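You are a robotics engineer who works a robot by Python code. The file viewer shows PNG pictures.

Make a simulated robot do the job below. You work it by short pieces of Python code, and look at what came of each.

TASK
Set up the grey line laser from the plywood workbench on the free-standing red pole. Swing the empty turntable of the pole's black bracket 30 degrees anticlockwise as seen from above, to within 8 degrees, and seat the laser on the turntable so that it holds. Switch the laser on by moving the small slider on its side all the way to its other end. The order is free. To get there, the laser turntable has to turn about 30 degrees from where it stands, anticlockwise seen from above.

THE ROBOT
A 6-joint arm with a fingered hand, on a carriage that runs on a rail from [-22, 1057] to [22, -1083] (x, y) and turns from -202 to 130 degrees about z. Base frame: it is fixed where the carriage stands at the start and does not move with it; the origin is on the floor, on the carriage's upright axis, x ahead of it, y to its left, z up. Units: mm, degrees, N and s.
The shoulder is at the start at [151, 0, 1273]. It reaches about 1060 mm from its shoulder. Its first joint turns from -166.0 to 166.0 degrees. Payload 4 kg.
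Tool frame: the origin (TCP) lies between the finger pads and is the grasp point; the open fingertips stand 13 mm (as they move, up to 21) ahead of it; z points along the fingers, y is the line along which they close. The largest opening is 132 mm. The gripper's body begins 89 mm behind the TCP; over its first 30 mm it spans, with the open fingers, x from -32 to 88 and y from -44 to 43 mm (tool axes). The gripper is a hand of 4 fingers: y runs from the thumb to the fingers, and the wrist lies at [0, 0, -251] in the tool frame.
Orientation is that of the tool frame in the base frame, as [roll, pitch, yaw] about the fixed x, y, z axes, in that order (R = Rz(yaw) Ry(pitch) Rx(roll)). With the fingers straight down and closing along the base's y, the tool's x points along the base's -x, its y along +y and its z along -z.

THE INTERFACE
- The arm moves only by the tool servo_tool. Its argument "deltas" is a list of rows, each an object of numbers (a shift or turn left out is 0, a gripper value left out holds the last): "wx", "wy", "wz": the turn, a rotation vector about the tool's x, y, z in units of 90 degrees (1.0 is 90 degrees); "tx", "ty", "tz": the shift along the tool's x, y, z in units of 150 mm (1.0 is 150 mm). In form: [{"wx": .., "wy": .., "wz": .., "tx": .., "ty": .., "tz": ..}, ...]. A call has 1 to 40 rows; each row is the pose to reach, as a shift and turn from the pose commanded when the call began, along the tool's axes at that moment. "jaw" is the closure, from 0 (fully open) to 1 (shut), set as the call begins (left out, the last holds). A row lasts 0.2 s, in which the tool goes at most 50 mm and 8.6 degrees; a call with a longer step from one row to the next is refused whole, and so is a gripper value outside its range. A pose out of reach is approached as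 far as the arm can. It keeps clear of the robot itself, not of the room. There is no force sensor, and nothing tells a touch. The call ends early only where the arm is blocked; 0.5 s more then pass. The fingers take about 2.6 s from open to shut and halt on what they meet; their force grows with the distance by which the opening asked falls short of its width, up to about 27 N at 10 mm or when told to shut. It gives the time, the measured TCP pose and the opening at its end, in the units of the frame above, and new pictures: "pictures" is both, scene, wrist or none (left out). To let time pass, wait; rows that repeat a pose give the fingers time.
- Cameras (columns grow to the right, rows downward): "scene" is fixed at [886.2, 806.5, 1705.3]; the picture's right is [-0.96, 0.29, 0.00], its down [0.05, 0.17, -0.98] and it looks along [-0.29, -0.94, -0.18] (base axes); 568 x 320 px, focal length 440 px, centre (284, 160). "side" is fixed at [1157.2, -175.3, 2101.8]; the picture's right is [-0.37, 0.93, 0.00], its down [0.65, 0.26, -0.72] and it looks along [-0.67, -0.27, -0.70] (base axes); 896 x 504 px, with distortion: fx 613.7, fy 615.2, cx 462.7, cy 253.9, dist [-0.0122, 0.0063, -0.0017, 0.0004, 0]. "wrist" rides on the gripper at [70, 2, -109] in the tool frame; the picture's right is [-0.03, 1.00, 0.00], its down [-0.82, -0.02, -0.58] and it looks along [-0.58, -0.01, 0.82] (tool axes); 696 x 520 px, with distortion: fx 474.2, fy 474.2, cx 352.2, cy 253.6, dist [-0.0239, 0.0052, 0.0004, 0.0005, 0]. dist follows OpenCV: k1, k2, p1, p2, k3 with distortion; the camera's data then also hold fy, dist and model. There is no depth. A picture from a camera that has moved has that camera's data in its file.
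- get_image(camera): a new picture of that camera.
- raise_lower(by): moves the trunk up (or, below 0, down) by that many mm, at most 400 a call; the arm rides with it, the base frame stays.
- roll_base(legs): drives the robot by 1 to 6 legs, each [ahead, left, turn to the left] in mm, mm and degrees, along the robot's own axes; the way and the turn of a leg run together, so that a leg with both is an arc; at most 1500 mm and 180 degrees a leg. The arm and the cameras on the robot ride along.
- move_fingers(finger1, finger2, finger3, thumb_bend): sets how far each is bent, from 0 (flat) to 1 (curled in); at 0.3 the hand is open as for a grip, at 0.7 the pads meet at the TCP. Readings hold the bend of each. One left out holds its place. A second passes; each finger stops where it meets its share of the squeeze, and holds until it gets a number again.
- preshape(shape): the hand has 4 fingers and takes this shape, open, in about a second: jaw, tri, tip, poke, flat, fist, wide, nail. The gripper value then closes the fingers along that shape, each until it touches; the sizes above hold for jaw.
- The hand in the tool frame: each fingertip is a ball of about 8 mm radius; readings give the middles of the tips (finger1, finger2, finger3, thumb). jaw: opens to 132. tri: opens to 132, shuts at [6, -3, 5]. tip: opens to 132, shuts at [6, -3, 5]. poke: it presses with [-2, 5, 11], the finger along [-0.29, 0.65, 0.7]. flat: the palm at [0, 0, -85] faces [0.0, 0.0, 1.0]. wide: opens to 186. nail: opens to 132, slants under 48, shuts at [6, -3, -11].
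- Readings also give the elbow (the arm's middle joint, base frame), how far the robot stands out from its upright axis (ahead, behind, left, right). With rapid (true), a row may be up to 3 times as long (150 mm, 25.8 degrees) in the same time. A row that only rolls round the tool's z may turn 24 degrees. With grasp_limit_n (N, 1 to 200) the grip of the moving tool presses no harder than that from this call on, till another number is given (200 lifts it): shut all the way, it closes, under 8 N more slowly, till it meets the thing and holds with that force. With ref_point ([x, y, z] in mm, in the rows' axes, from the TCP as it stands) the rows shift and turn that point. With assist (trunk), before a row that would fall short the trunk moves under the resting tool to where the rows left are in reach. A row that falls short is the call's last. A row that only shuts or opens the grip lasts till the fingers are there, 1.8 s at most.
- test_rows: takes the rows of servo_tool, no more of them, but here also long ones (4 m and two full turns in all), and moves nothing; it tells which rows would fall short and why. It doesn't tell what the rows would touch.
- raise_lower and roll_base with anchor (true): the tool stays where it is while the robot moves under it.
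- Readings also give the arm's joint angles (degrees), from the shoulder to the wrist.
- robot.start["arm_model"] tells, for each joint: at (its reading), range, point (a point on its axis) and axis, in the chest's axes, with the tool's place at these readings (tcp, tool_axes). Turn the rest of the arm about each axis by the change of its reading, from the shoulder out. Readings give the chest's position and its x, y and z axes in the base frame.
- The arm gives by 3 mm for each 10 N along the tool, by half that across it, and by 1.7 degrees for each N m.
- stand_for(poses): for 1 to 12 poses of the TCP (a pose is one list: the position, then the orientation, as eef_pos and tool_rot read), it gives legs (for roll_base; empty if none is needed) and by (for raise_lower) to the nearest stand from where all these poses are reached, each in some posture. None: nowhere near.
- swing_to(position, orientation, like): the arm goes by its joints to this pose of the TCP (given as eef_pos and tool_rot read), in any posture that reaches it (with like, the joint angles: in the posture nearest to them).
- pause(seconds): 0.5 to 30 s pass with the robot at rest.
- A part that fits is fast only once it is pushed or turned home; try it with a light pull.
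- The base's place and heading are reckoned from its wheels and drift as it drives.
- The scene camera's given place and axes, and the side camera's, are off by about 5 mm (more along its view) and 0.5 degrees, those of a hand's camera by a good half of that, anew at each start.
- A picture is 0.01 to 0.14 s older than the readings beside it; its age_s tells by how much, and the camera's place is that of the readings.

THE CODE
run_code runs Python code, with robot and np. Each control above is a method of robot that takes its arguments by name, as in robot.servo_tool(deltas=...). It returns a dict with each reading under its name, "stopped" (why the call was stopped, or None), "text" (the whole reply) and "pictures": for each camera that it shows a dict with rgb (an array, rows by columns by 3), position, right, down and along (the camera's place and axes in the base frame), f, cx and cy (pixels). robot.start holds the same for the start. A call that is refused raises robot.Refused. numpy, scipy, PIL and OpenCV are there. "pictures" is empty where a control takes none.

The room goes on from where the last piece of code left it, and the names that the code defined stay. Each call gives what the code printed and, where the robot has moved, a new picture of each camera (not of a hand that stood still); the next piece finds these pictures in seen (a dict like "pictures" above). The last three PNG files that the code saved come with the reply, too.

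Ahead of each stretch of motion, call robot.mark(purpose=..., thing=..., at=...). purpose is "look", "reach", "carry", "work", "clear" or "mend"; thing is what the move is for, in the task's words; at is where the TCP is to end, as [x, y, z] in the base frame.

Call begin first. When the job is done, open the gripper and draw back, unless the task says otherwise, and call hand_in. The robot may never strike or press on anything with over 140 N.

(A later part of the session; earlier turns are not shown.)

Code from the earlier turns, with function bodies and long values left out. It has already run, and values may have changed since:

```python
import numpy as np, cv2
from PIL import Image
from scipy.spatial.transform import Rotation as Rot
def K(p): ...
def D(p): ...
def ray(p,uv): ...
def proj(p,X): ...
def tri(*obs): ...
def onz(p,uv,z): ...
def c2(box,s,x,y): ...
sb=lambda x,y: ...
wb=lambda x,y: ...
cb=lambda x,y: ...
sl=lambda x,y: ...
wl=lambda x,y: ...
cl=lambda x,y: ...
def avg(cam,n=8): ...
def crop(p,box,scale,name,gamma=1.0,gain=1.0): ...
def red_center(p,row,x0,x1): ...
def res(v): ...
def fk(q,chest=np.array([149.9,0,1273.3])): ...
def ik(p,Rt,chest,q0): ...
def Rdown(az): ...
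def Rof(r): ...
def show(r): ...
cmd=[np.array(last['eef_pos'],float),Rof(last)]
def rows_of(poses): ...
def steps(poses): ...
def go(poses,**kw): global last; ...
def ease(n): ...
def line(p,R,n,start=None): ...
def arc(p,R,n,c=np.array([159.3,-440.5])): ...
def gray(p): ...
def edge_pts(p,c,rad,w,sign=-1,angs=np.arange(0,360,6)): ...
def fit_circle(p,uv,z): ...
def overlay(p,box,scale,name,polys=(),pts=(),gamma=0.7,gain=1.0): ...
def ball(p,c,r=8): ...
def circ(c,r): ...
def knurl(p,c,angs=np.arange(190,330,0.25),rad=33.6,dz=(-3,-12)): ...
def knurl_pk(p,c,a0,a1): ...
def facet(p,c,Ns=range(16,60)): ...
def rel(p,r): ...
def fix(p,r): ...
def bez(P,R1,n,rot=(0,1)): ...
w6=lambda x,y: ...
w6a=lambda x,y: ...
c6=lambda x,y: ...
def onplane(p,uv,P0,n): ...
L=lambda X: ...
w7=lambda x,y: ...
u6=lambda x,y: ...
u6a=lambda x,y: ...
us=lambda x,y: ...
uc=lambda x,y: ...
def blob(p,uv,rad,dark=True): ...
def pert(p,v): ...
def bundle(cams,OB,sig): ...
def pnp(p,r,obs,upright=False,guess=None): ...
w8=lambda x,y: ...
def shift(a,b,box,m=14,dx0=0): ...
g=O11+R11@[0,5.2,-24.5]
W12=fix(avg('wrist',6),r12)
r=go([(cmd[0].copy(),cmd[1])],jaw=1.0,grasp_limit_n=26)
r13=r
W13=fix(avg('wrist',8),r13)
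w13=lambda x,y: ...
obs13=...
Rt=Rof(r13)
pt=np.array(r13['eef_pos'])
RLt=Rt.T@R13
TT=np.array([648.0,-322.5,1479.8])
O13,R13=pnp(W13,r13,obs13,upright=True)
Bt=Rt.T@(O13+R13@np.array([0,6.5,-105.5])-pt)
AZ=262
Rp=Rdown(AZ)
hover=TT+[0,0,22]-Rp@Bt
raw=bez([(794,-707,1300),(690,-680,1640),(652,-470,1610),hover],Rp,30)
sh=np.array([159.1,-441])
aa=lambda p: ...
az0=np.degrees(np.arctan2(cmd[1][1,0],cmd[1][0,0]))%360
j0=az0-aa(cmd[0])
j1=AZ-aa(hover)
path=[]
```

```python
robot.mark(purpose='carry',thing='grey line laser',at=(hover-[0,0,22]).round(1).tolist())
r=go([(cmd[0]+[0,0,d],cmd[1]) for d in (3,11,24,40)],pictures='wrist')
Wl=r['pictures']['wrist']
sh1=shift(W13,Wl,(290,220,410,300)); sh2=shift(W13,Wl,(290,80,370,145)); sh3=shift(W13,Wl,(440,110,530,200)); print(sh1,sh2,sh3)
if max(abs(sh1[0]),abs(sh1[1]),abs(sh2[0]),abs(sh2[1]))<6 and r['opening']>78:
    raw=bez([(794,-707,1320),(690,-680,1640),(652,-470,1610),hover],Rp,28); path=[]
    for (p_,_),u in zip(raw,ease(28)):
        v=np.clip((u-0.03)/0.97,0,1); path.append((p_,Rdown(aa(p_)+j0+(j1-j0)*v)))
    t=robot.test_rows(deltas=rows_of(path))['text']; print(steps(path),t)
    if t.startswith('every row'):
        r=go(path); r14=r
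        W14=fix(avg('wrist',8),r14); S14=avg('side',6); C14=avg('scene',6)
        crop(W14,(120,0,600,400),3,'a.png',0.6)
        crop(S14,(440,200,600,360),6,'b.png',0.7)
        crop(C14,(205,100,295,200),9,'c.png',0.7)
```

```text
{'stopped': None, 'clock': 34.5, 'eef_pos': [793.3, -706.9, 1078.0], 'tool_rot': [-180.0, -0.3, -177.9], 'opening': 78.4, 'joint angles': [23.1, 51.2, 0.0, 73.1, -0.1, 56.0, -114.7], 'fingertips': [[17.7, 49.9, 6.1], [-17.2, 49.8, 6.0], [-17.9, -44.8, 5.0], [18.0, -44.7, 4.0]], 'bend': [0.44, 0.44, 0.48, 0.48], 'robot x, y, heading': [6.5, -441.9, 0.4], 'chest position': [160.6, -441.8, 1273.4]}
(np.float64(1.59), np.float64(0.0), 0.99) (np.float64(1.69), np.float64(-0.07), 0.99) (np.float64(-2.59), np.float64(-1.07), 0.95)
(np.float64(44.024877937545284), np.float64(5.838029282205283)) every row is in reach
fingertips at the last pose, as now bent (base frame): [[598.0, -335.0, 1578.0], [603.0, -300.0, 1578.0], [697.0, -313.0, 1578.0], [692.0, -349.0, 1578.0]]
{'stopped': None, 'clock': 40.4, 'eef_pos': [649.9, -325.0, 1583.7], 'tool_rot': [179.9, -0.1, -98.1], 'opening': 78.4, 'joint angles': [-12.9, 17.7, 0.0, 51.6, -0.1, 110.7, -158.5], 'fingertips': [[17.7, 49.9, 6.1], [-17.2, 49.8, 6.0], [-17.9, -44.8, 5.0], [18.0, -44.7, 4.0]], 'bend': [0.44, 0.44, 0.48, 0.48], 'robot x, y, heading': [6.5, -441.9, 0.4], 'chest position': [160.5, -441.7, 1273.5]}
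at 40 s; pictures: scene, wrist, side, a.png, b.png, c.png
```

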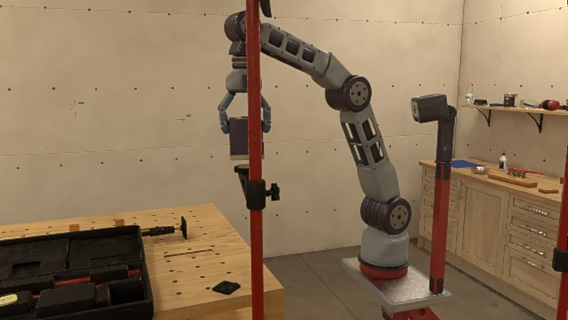

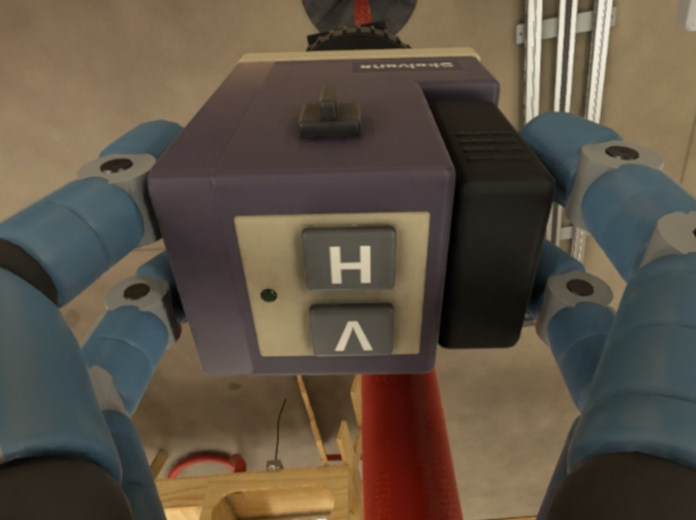

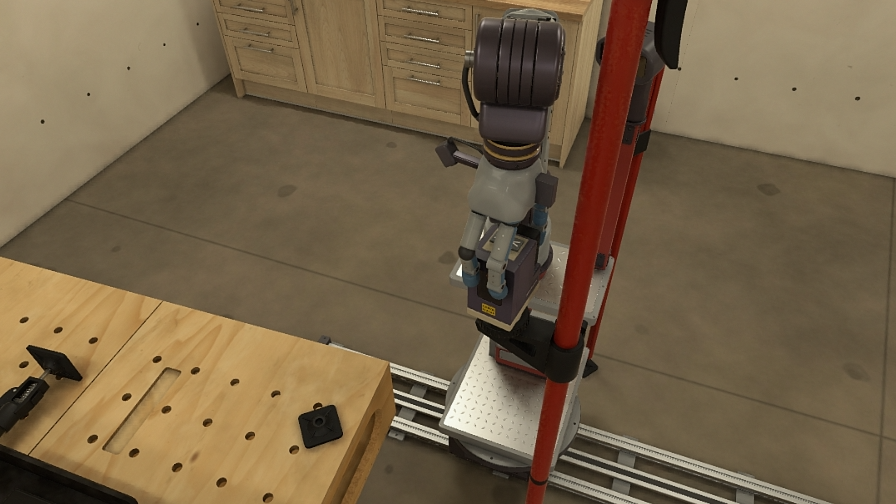

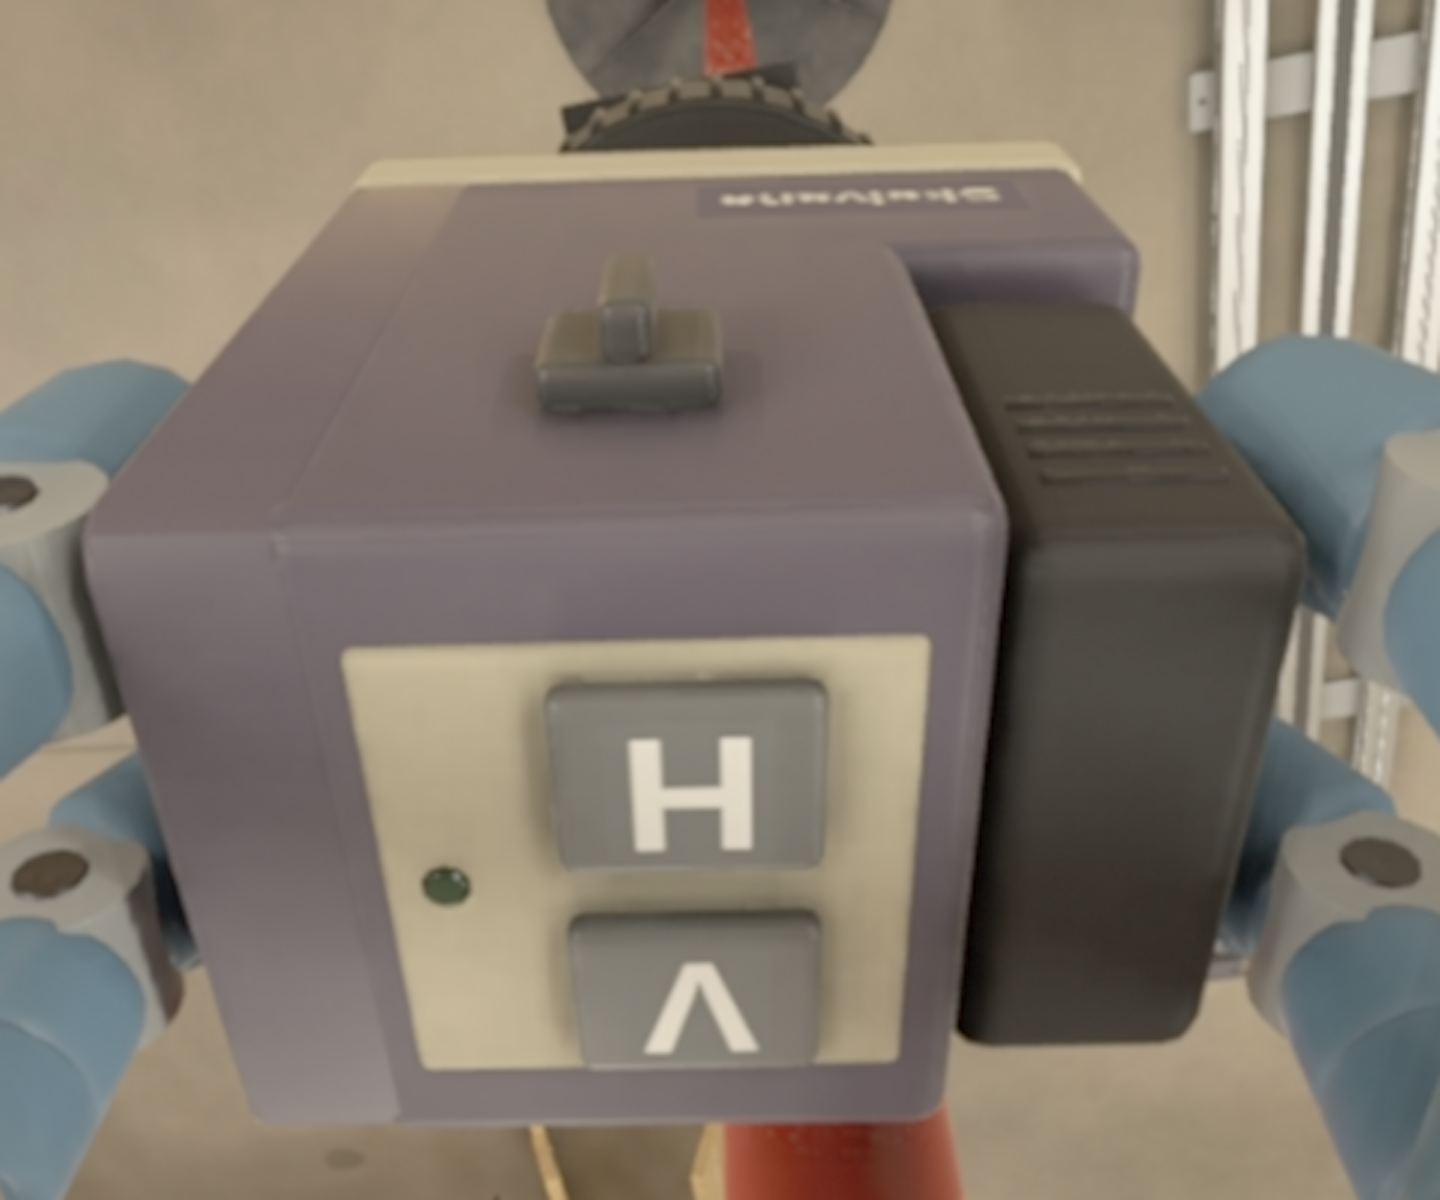

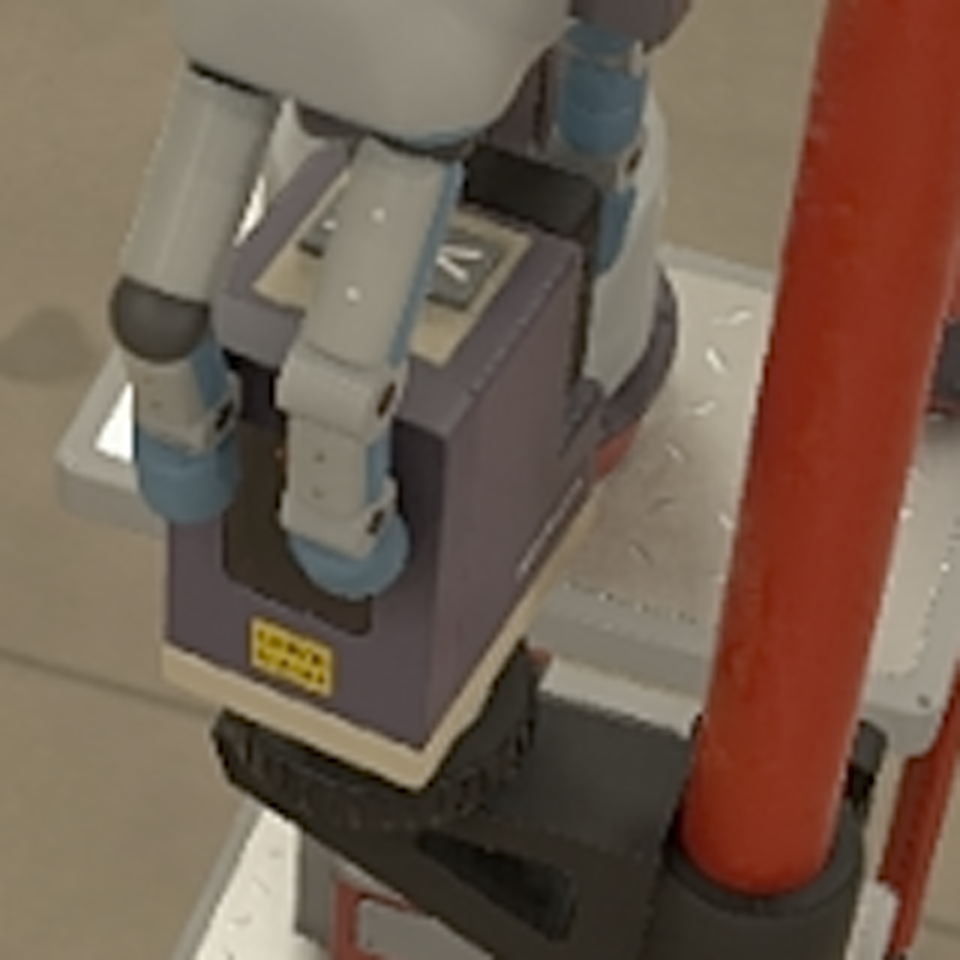

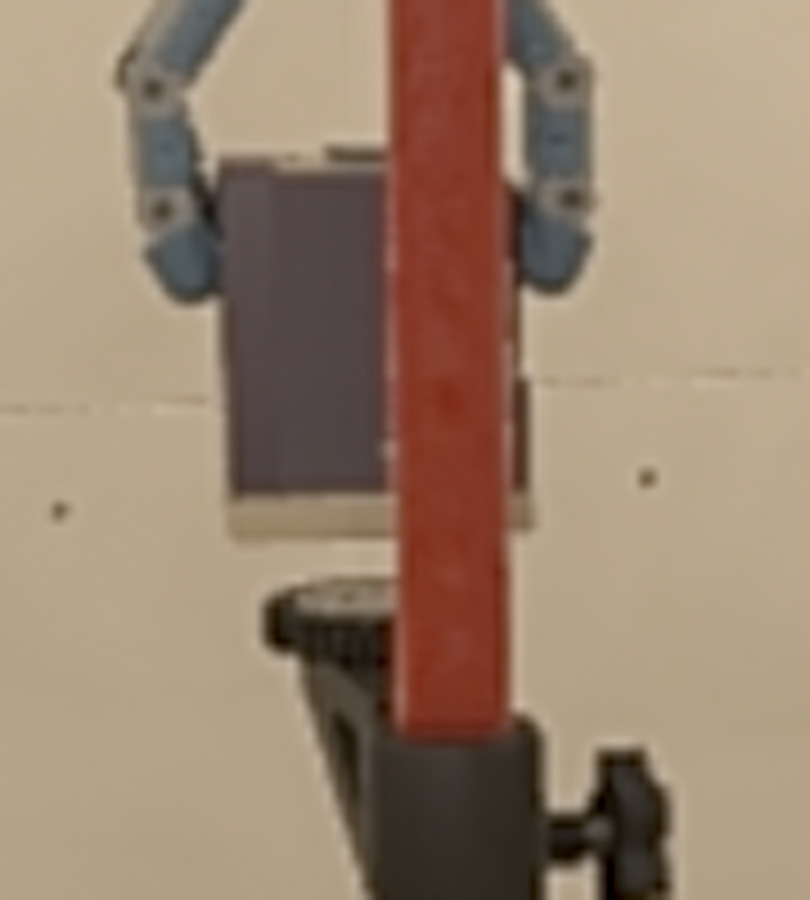

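```python
Wl2=dict(Wl); 
ims=[]
for p in (W13,Wl,W14):
    a=np.asarray(p['rgb'],float)[60:380,230:570]/255; ims.append((np.clip(a,0,1)**0.6*255).astype(np.uint8))
Image.fromarray(np.concatenate(ims,1)).resize((1530,480),Image.BICUBIC).save('a.png')
for i in range(4):
    p=robot.get_image(camera='wrist')['pictures']['wrist']; print(p['rgb'][293:298,266:271].mean((0,1)),p['age_s'])
crop(S14,(0,250,450,504),3,'b.png',0.7)
crop(C14,(0,60,284,320),4,'c.png',0.8)
```

```text
[34.76 41.2  24.92] 0.032
[29.72 35.4  21.12] 0.032
[33.32 39.68 23.32] 0.032
[34.12 40.72 24.48] 0.032
at 40 s; pictures: a.png, b.png, c.png
```

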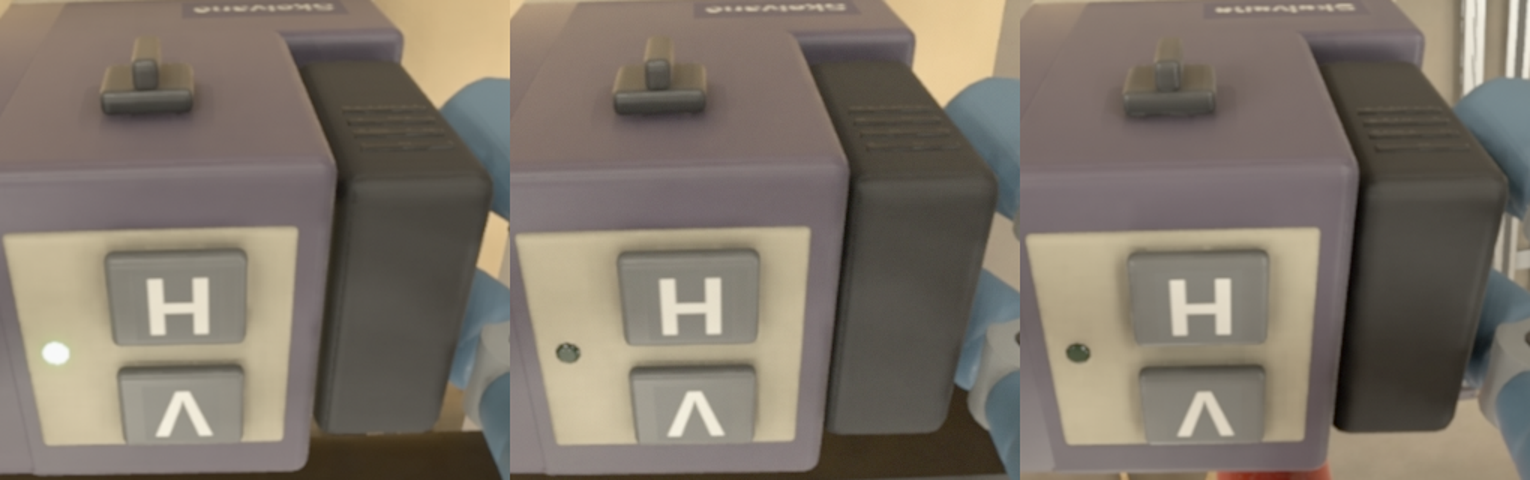

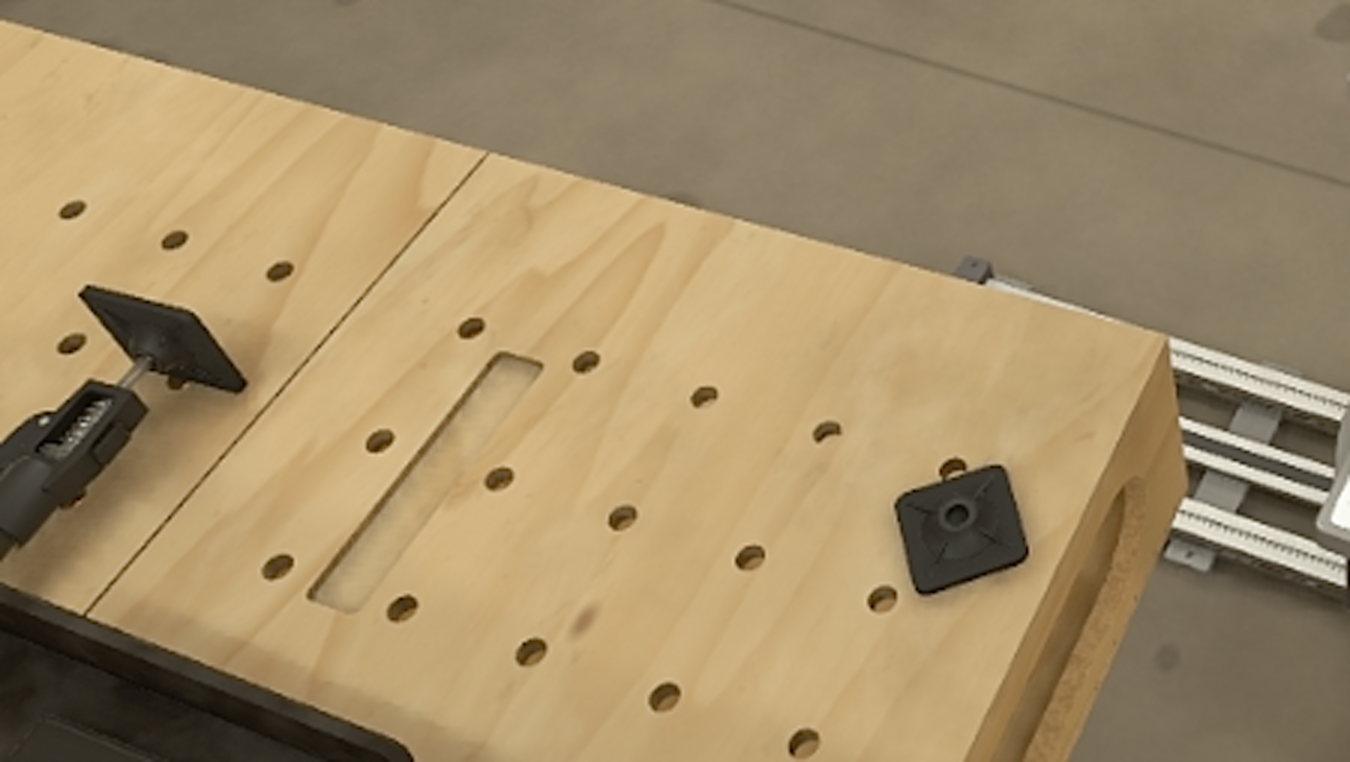

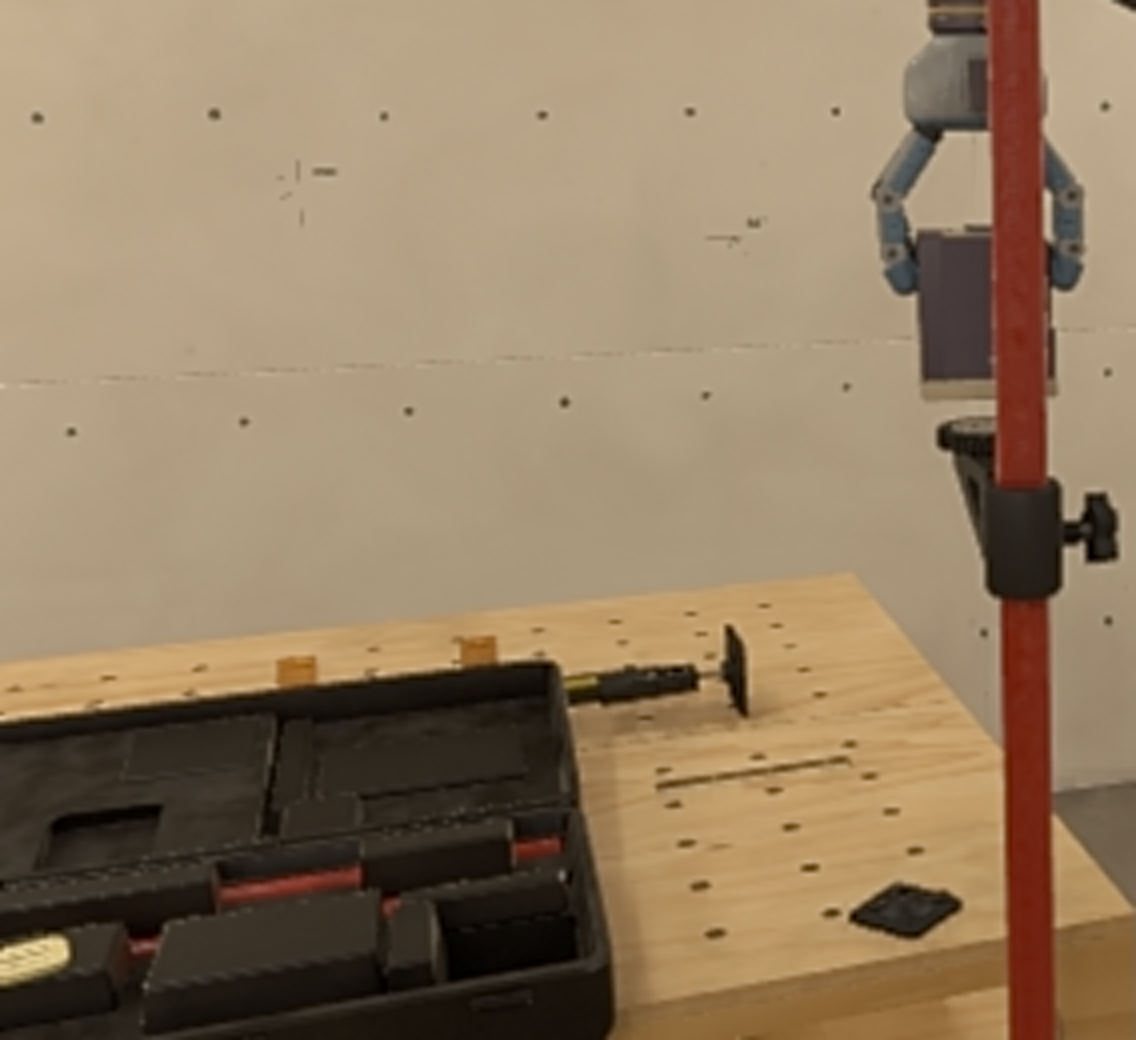

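```python
w14=lambda x,y:c2((120,0),3,x,y)
obs14={'p1':w14(341,649),'p2':w14(931,635),'p3':w14(897,1060),'p4':w14(422,1070),'H':w14(691,794),'LED':w14(446,885),'base_f':w14(354,189),'seam':w14(276,550),'seam2':w14(401,1128),'step':w14(888,247),'logo':w14(860,197)}
Rt14=Rof(r14); pt14=np.array(r14['eef_pos'])
O14,R14=pnp(W14,r14,obs14,guess=(pt14+Rt14@Rt.T@(O13-pt),Rt14@Rt.T@R13))
print('base centre',(O14+R14@[0,6.5,-105.5]).round(1))
print('body/battery shift vs W12',shift(W12,W13,(290,220,410,300)),shift(W12,W13,(445,110,525,200)),shift(W12,Wl,(290,220,410,300)),shift(W12,Wl,(445,110,525,200)))
base=np.array([O14+R14@[x,y,-105.5] for x,y in ((-30,-37),(30,-37),(30,50),(-30,50))])
overlay(W14,(220,0,500,110),5,'a.png',[circ(TT,33),circ(TT-[0,0,15],34),base],gamma=0.6)
overlay(S14,(460,280,560,350),12,'b.png',[circ(TT+[-2,0.3,0],33),circ(TT+[-2,0.3,-15],34),base+[-2,0.3,0]],gamma=0.6)
print(knurl_pk(W14,TT,235,295))
```

```text
laser O [ 653.7 -325.  1607.8] rot [-0.22 -0.68 81.77] rms 0.93
base centre [ 647.8 -322.9 1502.3]
body/battery shift vs W12 (np.float64(-0.7), np.float64(1.34), 0.99) (np.float64(-0.69), np.float64(0.52), 0.99) (np.float64(0.9), np.float64(1.36), 0.99) (np.float64(-1.69), np.float64(1.56), 0.94)
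[238.6 249.1 259.5 269.8 279.8 290.2]
at 40 s; pictures: a.png, b.png
```

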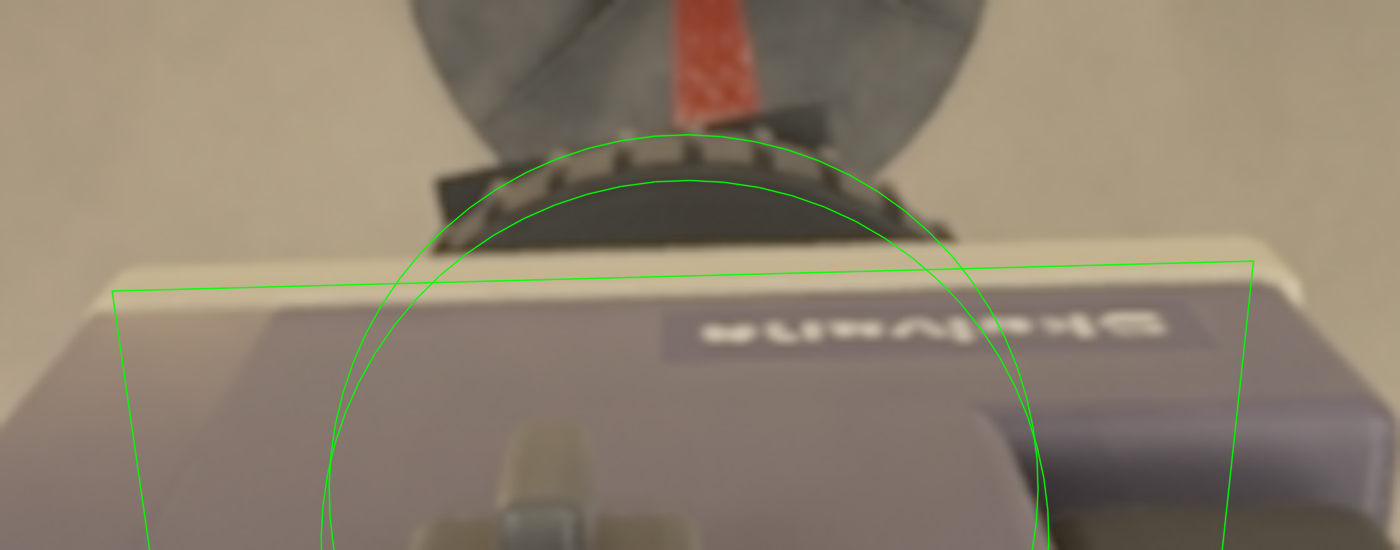

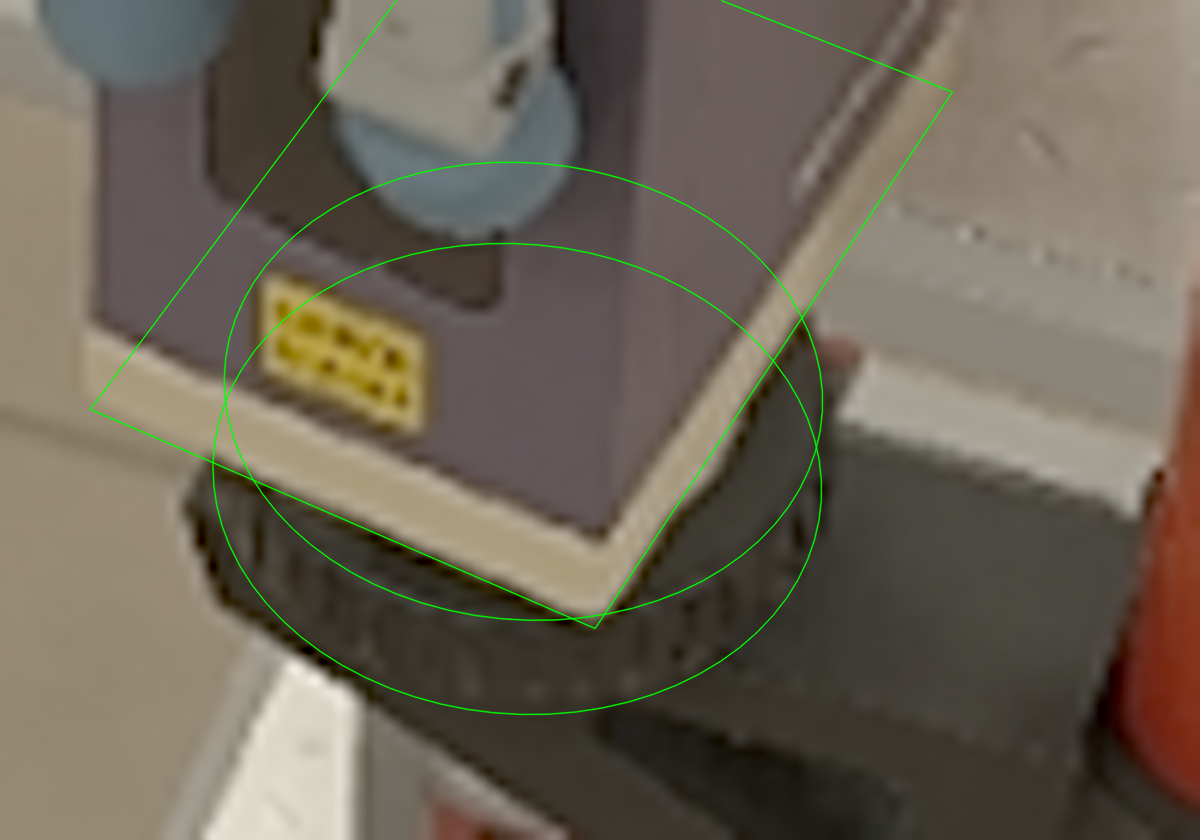

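```python
robot.mark(purpose='carry',thing='grey line laser',at=[649.7,-323.8,1560])
p0=cmd[0].copy(); tgt=p0+[-0.2,0.6,-24.2]
path=[(p0+(tgt-p0)*np.array([min(1,2*u),min(1,2*u),u]),cmd[1]) for u in (0.1,0.3,0.52,0.7,0.83,0.92,0.97,1.0)]
r=go(path); r15=r
W15=fix(avg('wrist',8),r15); S15=avg('side',6); C15=avg('scene',6)
print(shift(W14,W15,(290,220,410,300)),shift(W14,W15,(445,110,525,200)),shift(W14,W15,(350,58,470,76),m=8))
crop(W15,(120,0,600,400),3,'a.png',0.6)
crop(S15,(440,200,600,360),6,'b.png',0.7)
crop(C15,(205,100,295,200),9,'c.png',0.7)
```

```text
{'stopped': None, 'clock': 42.3, 'eef_pos': [650.1, -324.3, 1562.1], 'tool_rot': [179.9, -0.1, -98.1], 'opening': 78.4, 'joint angles': [-13.1, 15.7, 0.0, 58.2, -0.1, 106.1, -158.3], 'fingertips': [[17.7, 49.9, 6.1], [-18.3, 49.9, 5.0], [-17.9, -44.8, 5.0], [18.0, -44.7, 4.0]], 'bend': [0.45, 0.44, 0.48, 0.48], 'robot x, y, heading': [6.5, -441.9, 0.4], 'chest position': [160.4, -441.7, 1273.5]}
(np.float64(-0.18), np.float64(0.72), 0.99) (np.float64(0.01), np.float64(0.26), 0.99) (np.float64(-0.05), np.float64(-0.06), 0.98)
at 42 s; pictures: scene, wrist, side, a.png, b.png, c.png
```

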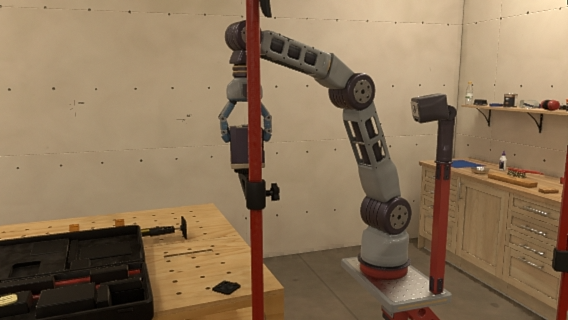

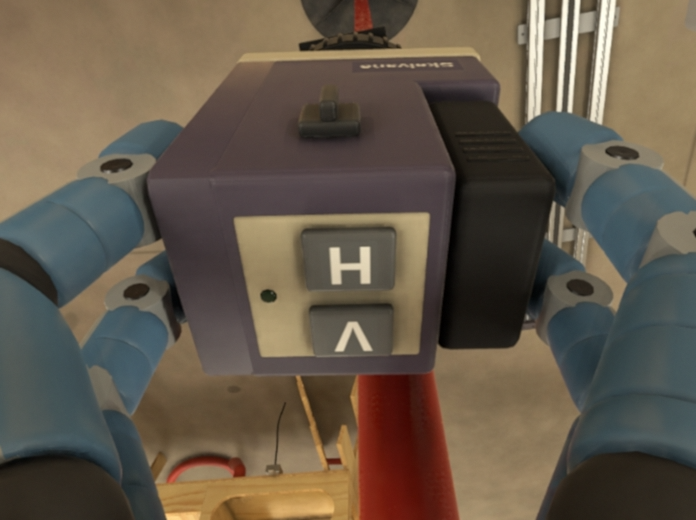

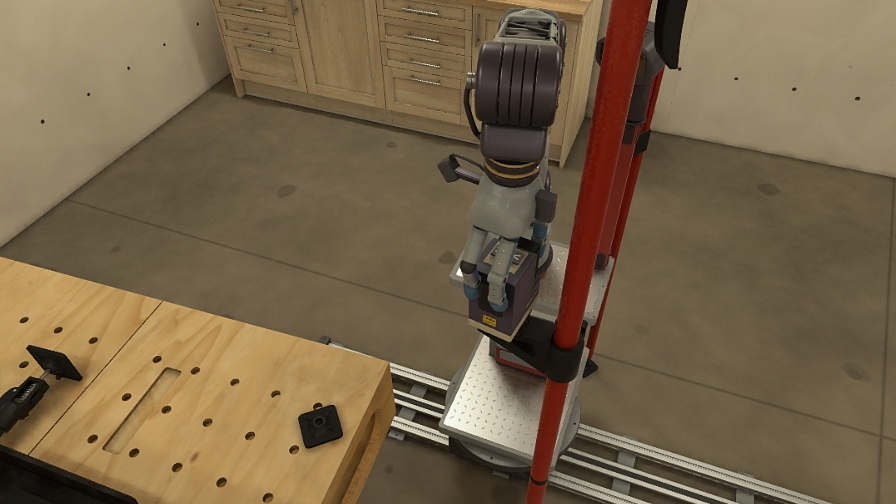

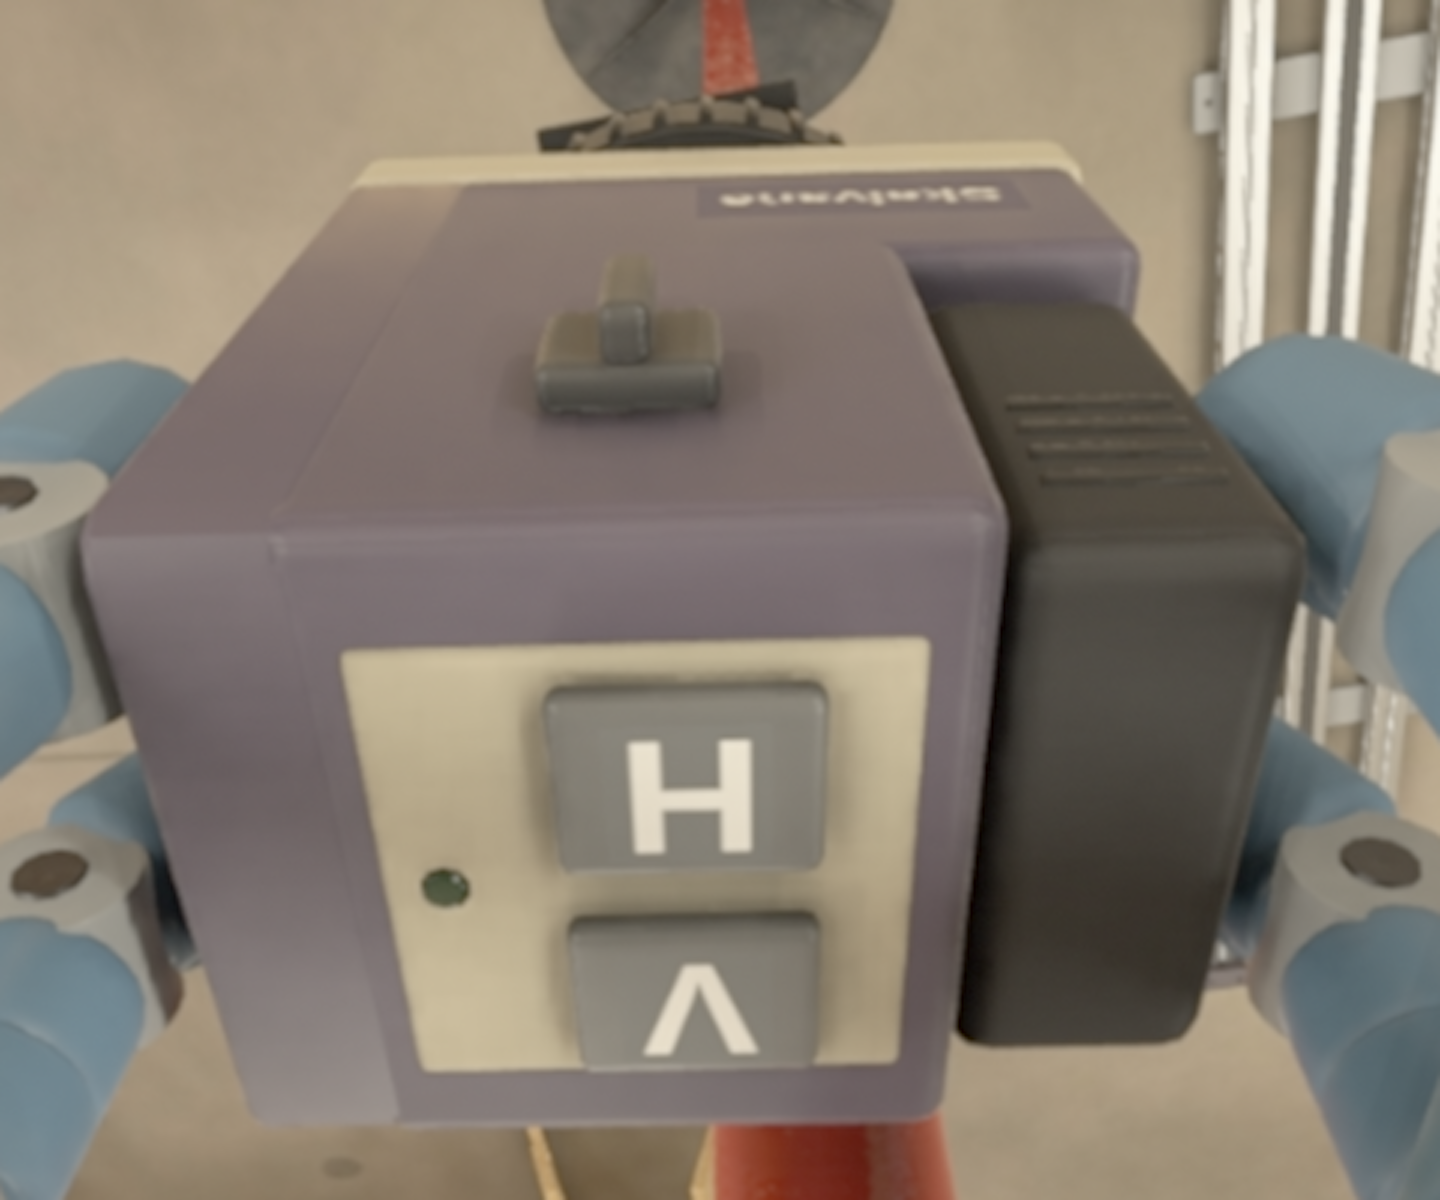

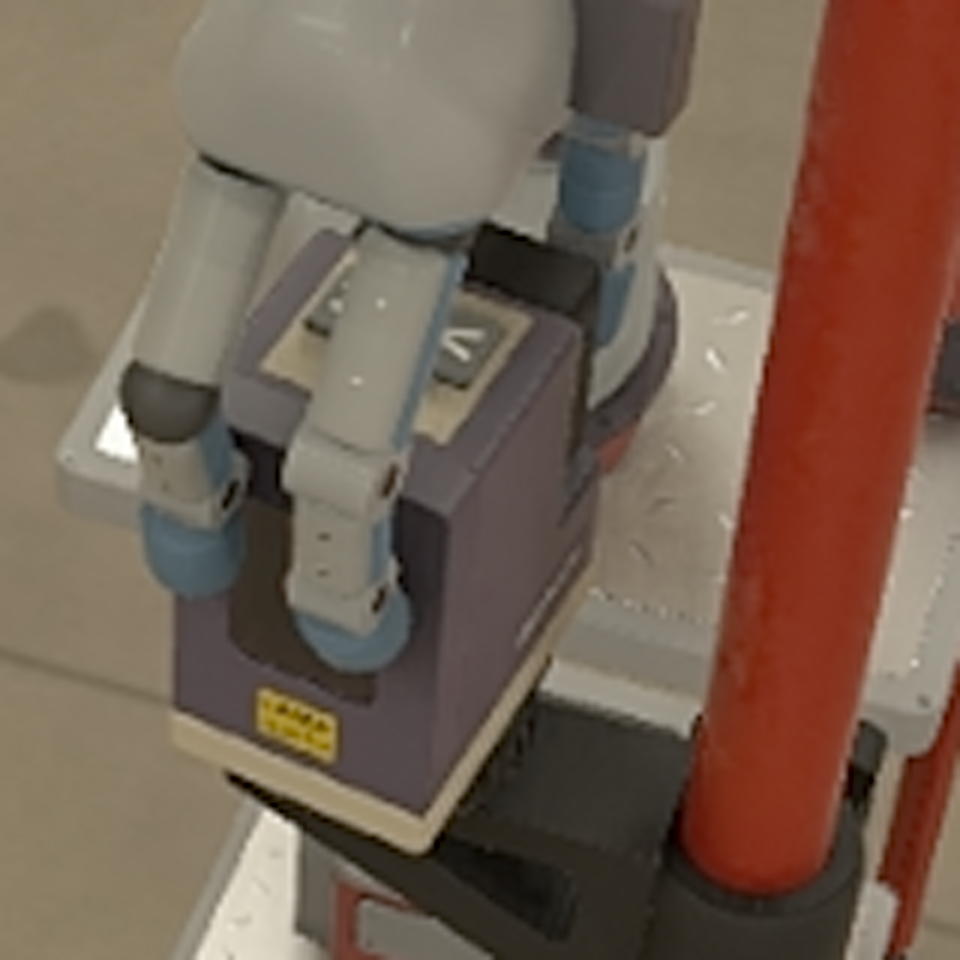

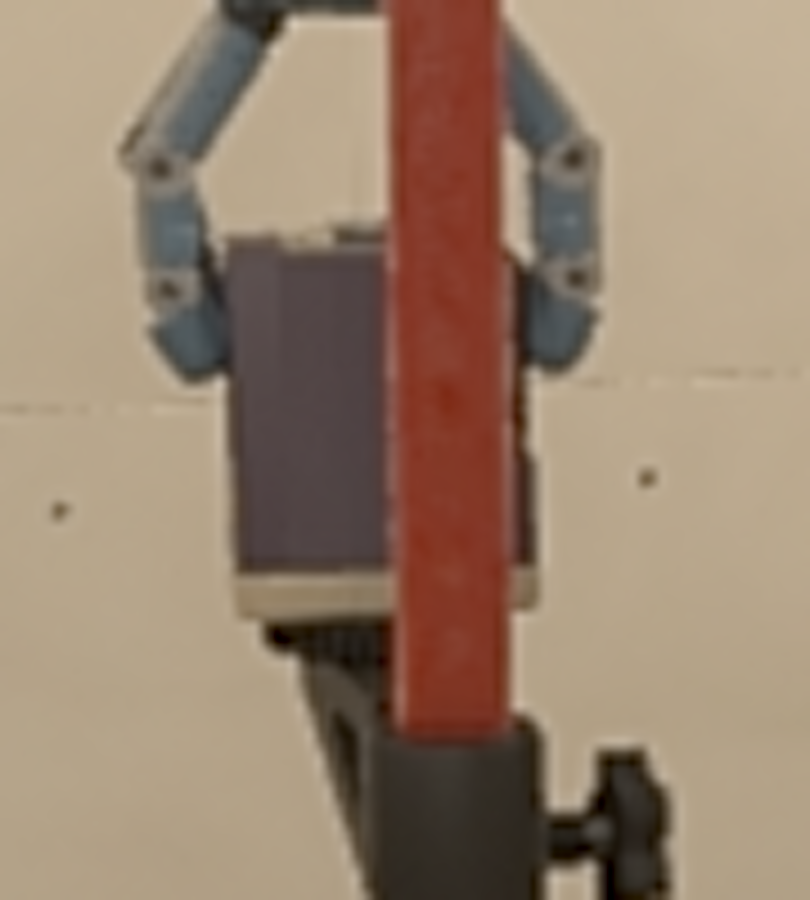

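```python
robot.mark(purpose='work',thing='grey line laser',at=[649.7,-323.8,1562])
p0=cmd[0].copy()
r=go([(p0+[0,0,d],cmd[1]) for d in (1.0,2.2,3.4,4.6,5.6)],jaw=1.0,grasp_limit_n=12); r16=r; print('cmd',cmd[0])
W16=fix(avg('wrist',8),r16); S16=avg('side',6); C16=avg('scene',6)
print('panel',shift(W15,W16,(290,220,410,300)),'battery',shift(W15,W16,(445,110,525,200)),'logo',shift(W15,W16,(350,58,470,76),m=8),'rim',shift(W15,W16,(300,22,400,44),m=8))
print('side label',shift(S15,S16,(474,308,502,334),m=6),'side wrist',shift(S15,S16,(485,45,550,110),m=6),'side collar',shift(S15,S16,(548,340,585,385),m=6))
crop(W16,(120,0,600,400),3,'a.png',0.6)
```

```text
{'stopped': None, 'clock': 43.8, 'eef_pos': [650.4, -324.1, 1565.7], 'tool_rot': [179.9, -0.1, -98.1], 'opening': 80.0, 'joint angles': [-13.1, 16.0, 0.0, 57.0, -0.1, 107.0, -158.3], 'fingertips': [[17.9, 50.7, 5.6], [-18.2, 51.1, 5.4], [-18.3, -45.1, 6.5], [17.8, -46.6, 6.0]], 'bend': [0.44, 0.44, 0.47, 0.47], 'robot x, y, heading': [6.5, -441.9, 0.4], 'chest position': [160.5, -441.7, 1273.5]}
cmd [ 649.70949294 -323.67201574 1564.63842108]
panel (np.float64(-0.98), np.float64(-1.68), 0.99) battery (np.float64(-1.07), np.float64(-0.89), 0.99) logo (np.float64(0.1), np.float64(0.27), 0.91) rim (np.float64(-0.09), np.float64(-1.52), 0.98)
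side label (np.float64(0.17), np.float64(-2.05), 0.92) side wrist (np.float64(0.15), np.float64(-3.26), 0.93) side collar (np.float64(0.01), np.float64(0.02), 1.0)
at 44 s; pictures: scene, wrist, side, a.png
```

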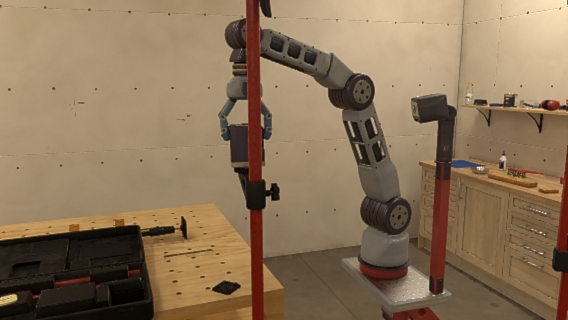

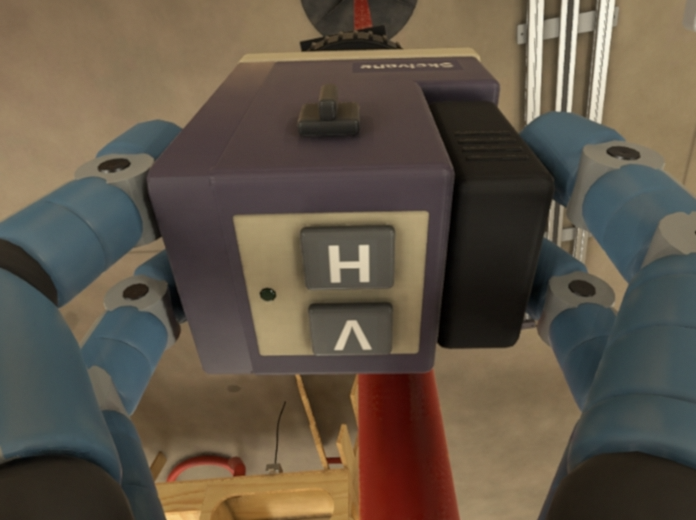

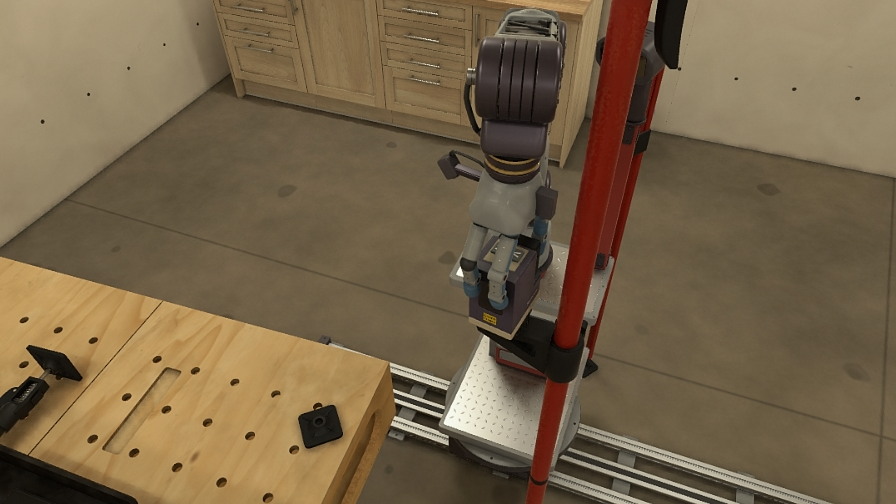

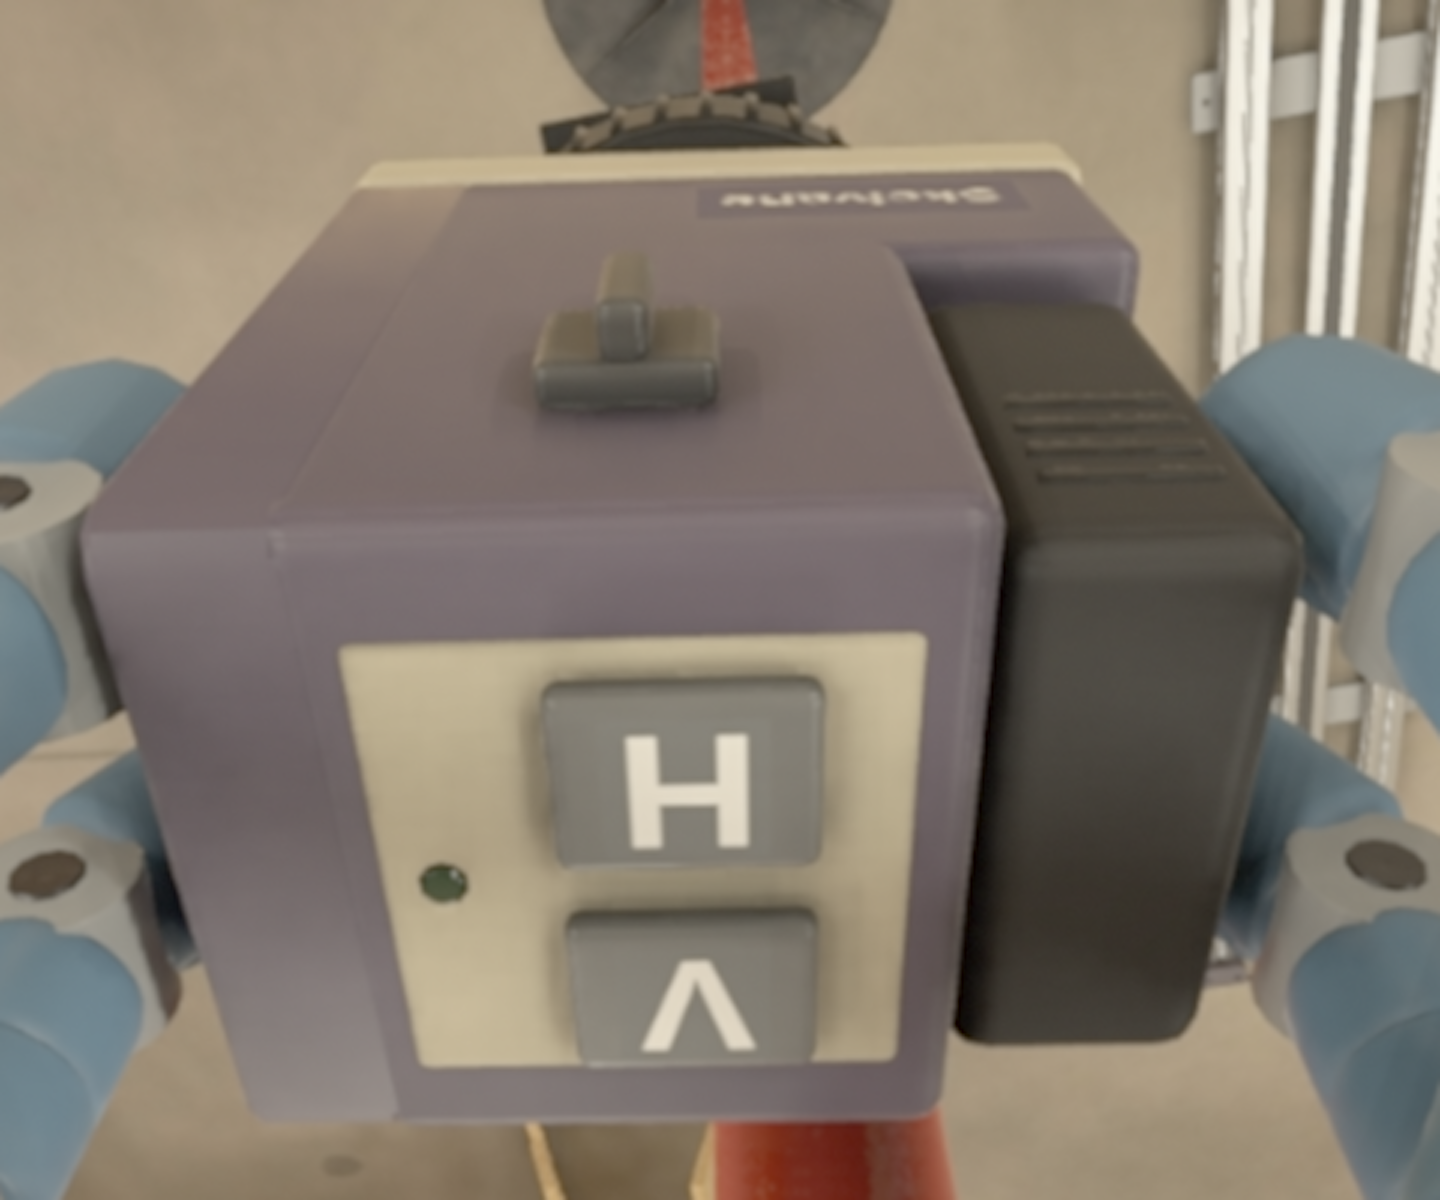

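```python
robot.mark(purpose='work',thing='grey line laser',at=[649.7,-323.7,1562])
p0=cmd[0].copy()
r=go([(p0+[0,0,-d],cmd[1]) for d in (1.5,3.2,5.0,6.5,7.6)]); r17=r; print('cmd',cmd[0])
led=lambda p:np.asarray(p['rgb'],float)[291:299,264:272].mean((0,1)).round(0)
for i in range(6):
    robot.pause(seconds=0.6); print(led(robot.get_image(camera='wrist')['pictures']['wrist']))
W17=fix(avg('wrist',8),r17); S17=avg('side',8); C17=avg('scene',6)
print('panel',shift(W15,W17,(290,220,410,300)),'battery',shift(W15,W17,(445,110,525,200)),'logo',shift(W15,W17,(350,58,470,76),m=8),'rim',shift(W15,W17,(300,22,400,44),m=8))
print('side label',shift(S15,S17,(474,308,502,334),m=6),'side wrist',shift(S15,S17,(485,45,550,110),m=6),'side collar',shift(S15,S17,(548,340,585,385),m=6))
ims=[]
for p in (W12,W13,W17):
    a=np.asarray(p['rgb'],float)[60:380,400:580]/255; ims.append((np.clip(a*1.3,0,1)**0.5*255).astype(np.uint8))
Image.fromarray(np.concatenate(ims,1)).resize((1620,960),Image.BICUBIC).save('a.png')
```

```text
{'stopped': None, 'clock': 44.9, 'eef_pos': [649.1, -325.6, 1561.1], 'tool_rot': [-180.0, 0.0, -98.1], 'opening': 80.0, 'joint angles': [-13.1, 15.5, 0.0, 58.6, -0.1, 105.8, -158.3], 'fingertips': [[17.4, 50.3, 5.6], [-18.2, 51.1, 5.4], [-17.8, -45.1, 4.5], [17.9, -45.2, 4.8]], 'bend': [0.44, 0.44, 0.47, 0.47], 'robot x, y, heading': [6.5, -441.9, 0.4], 'chest position': [160.2, -441.7, 1273.6]}
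cmd [ 649.70949294 -323.67201574 1557.03842108]
[38. 41. 26.]
[41. 44. 28.]
[38. 41. 26.]
[39. 42. 27.]
[44. 47. 30.]
[42. 45. 29.]
panel (np.float64(-1.24), np.float64(0.86), 0.99) battery (np.float64(-0.75), np.float64(-0.03), 0.99) logo (np.float64(-0.01), np.float64(0.14), 0.95) rim (np.float64(-0.11), np.float64(1.36), 0.97)
side label (np.float64(0.37), np.float64(-0.26), 0.95) side wrist (np.float64(-0.05), np.float64(-0.37), 0.99) side collar (np.float64(-0.0), np.float64(0.02), 1.0)
at 49 s; pictures: scene, wrist, side, a.png
```

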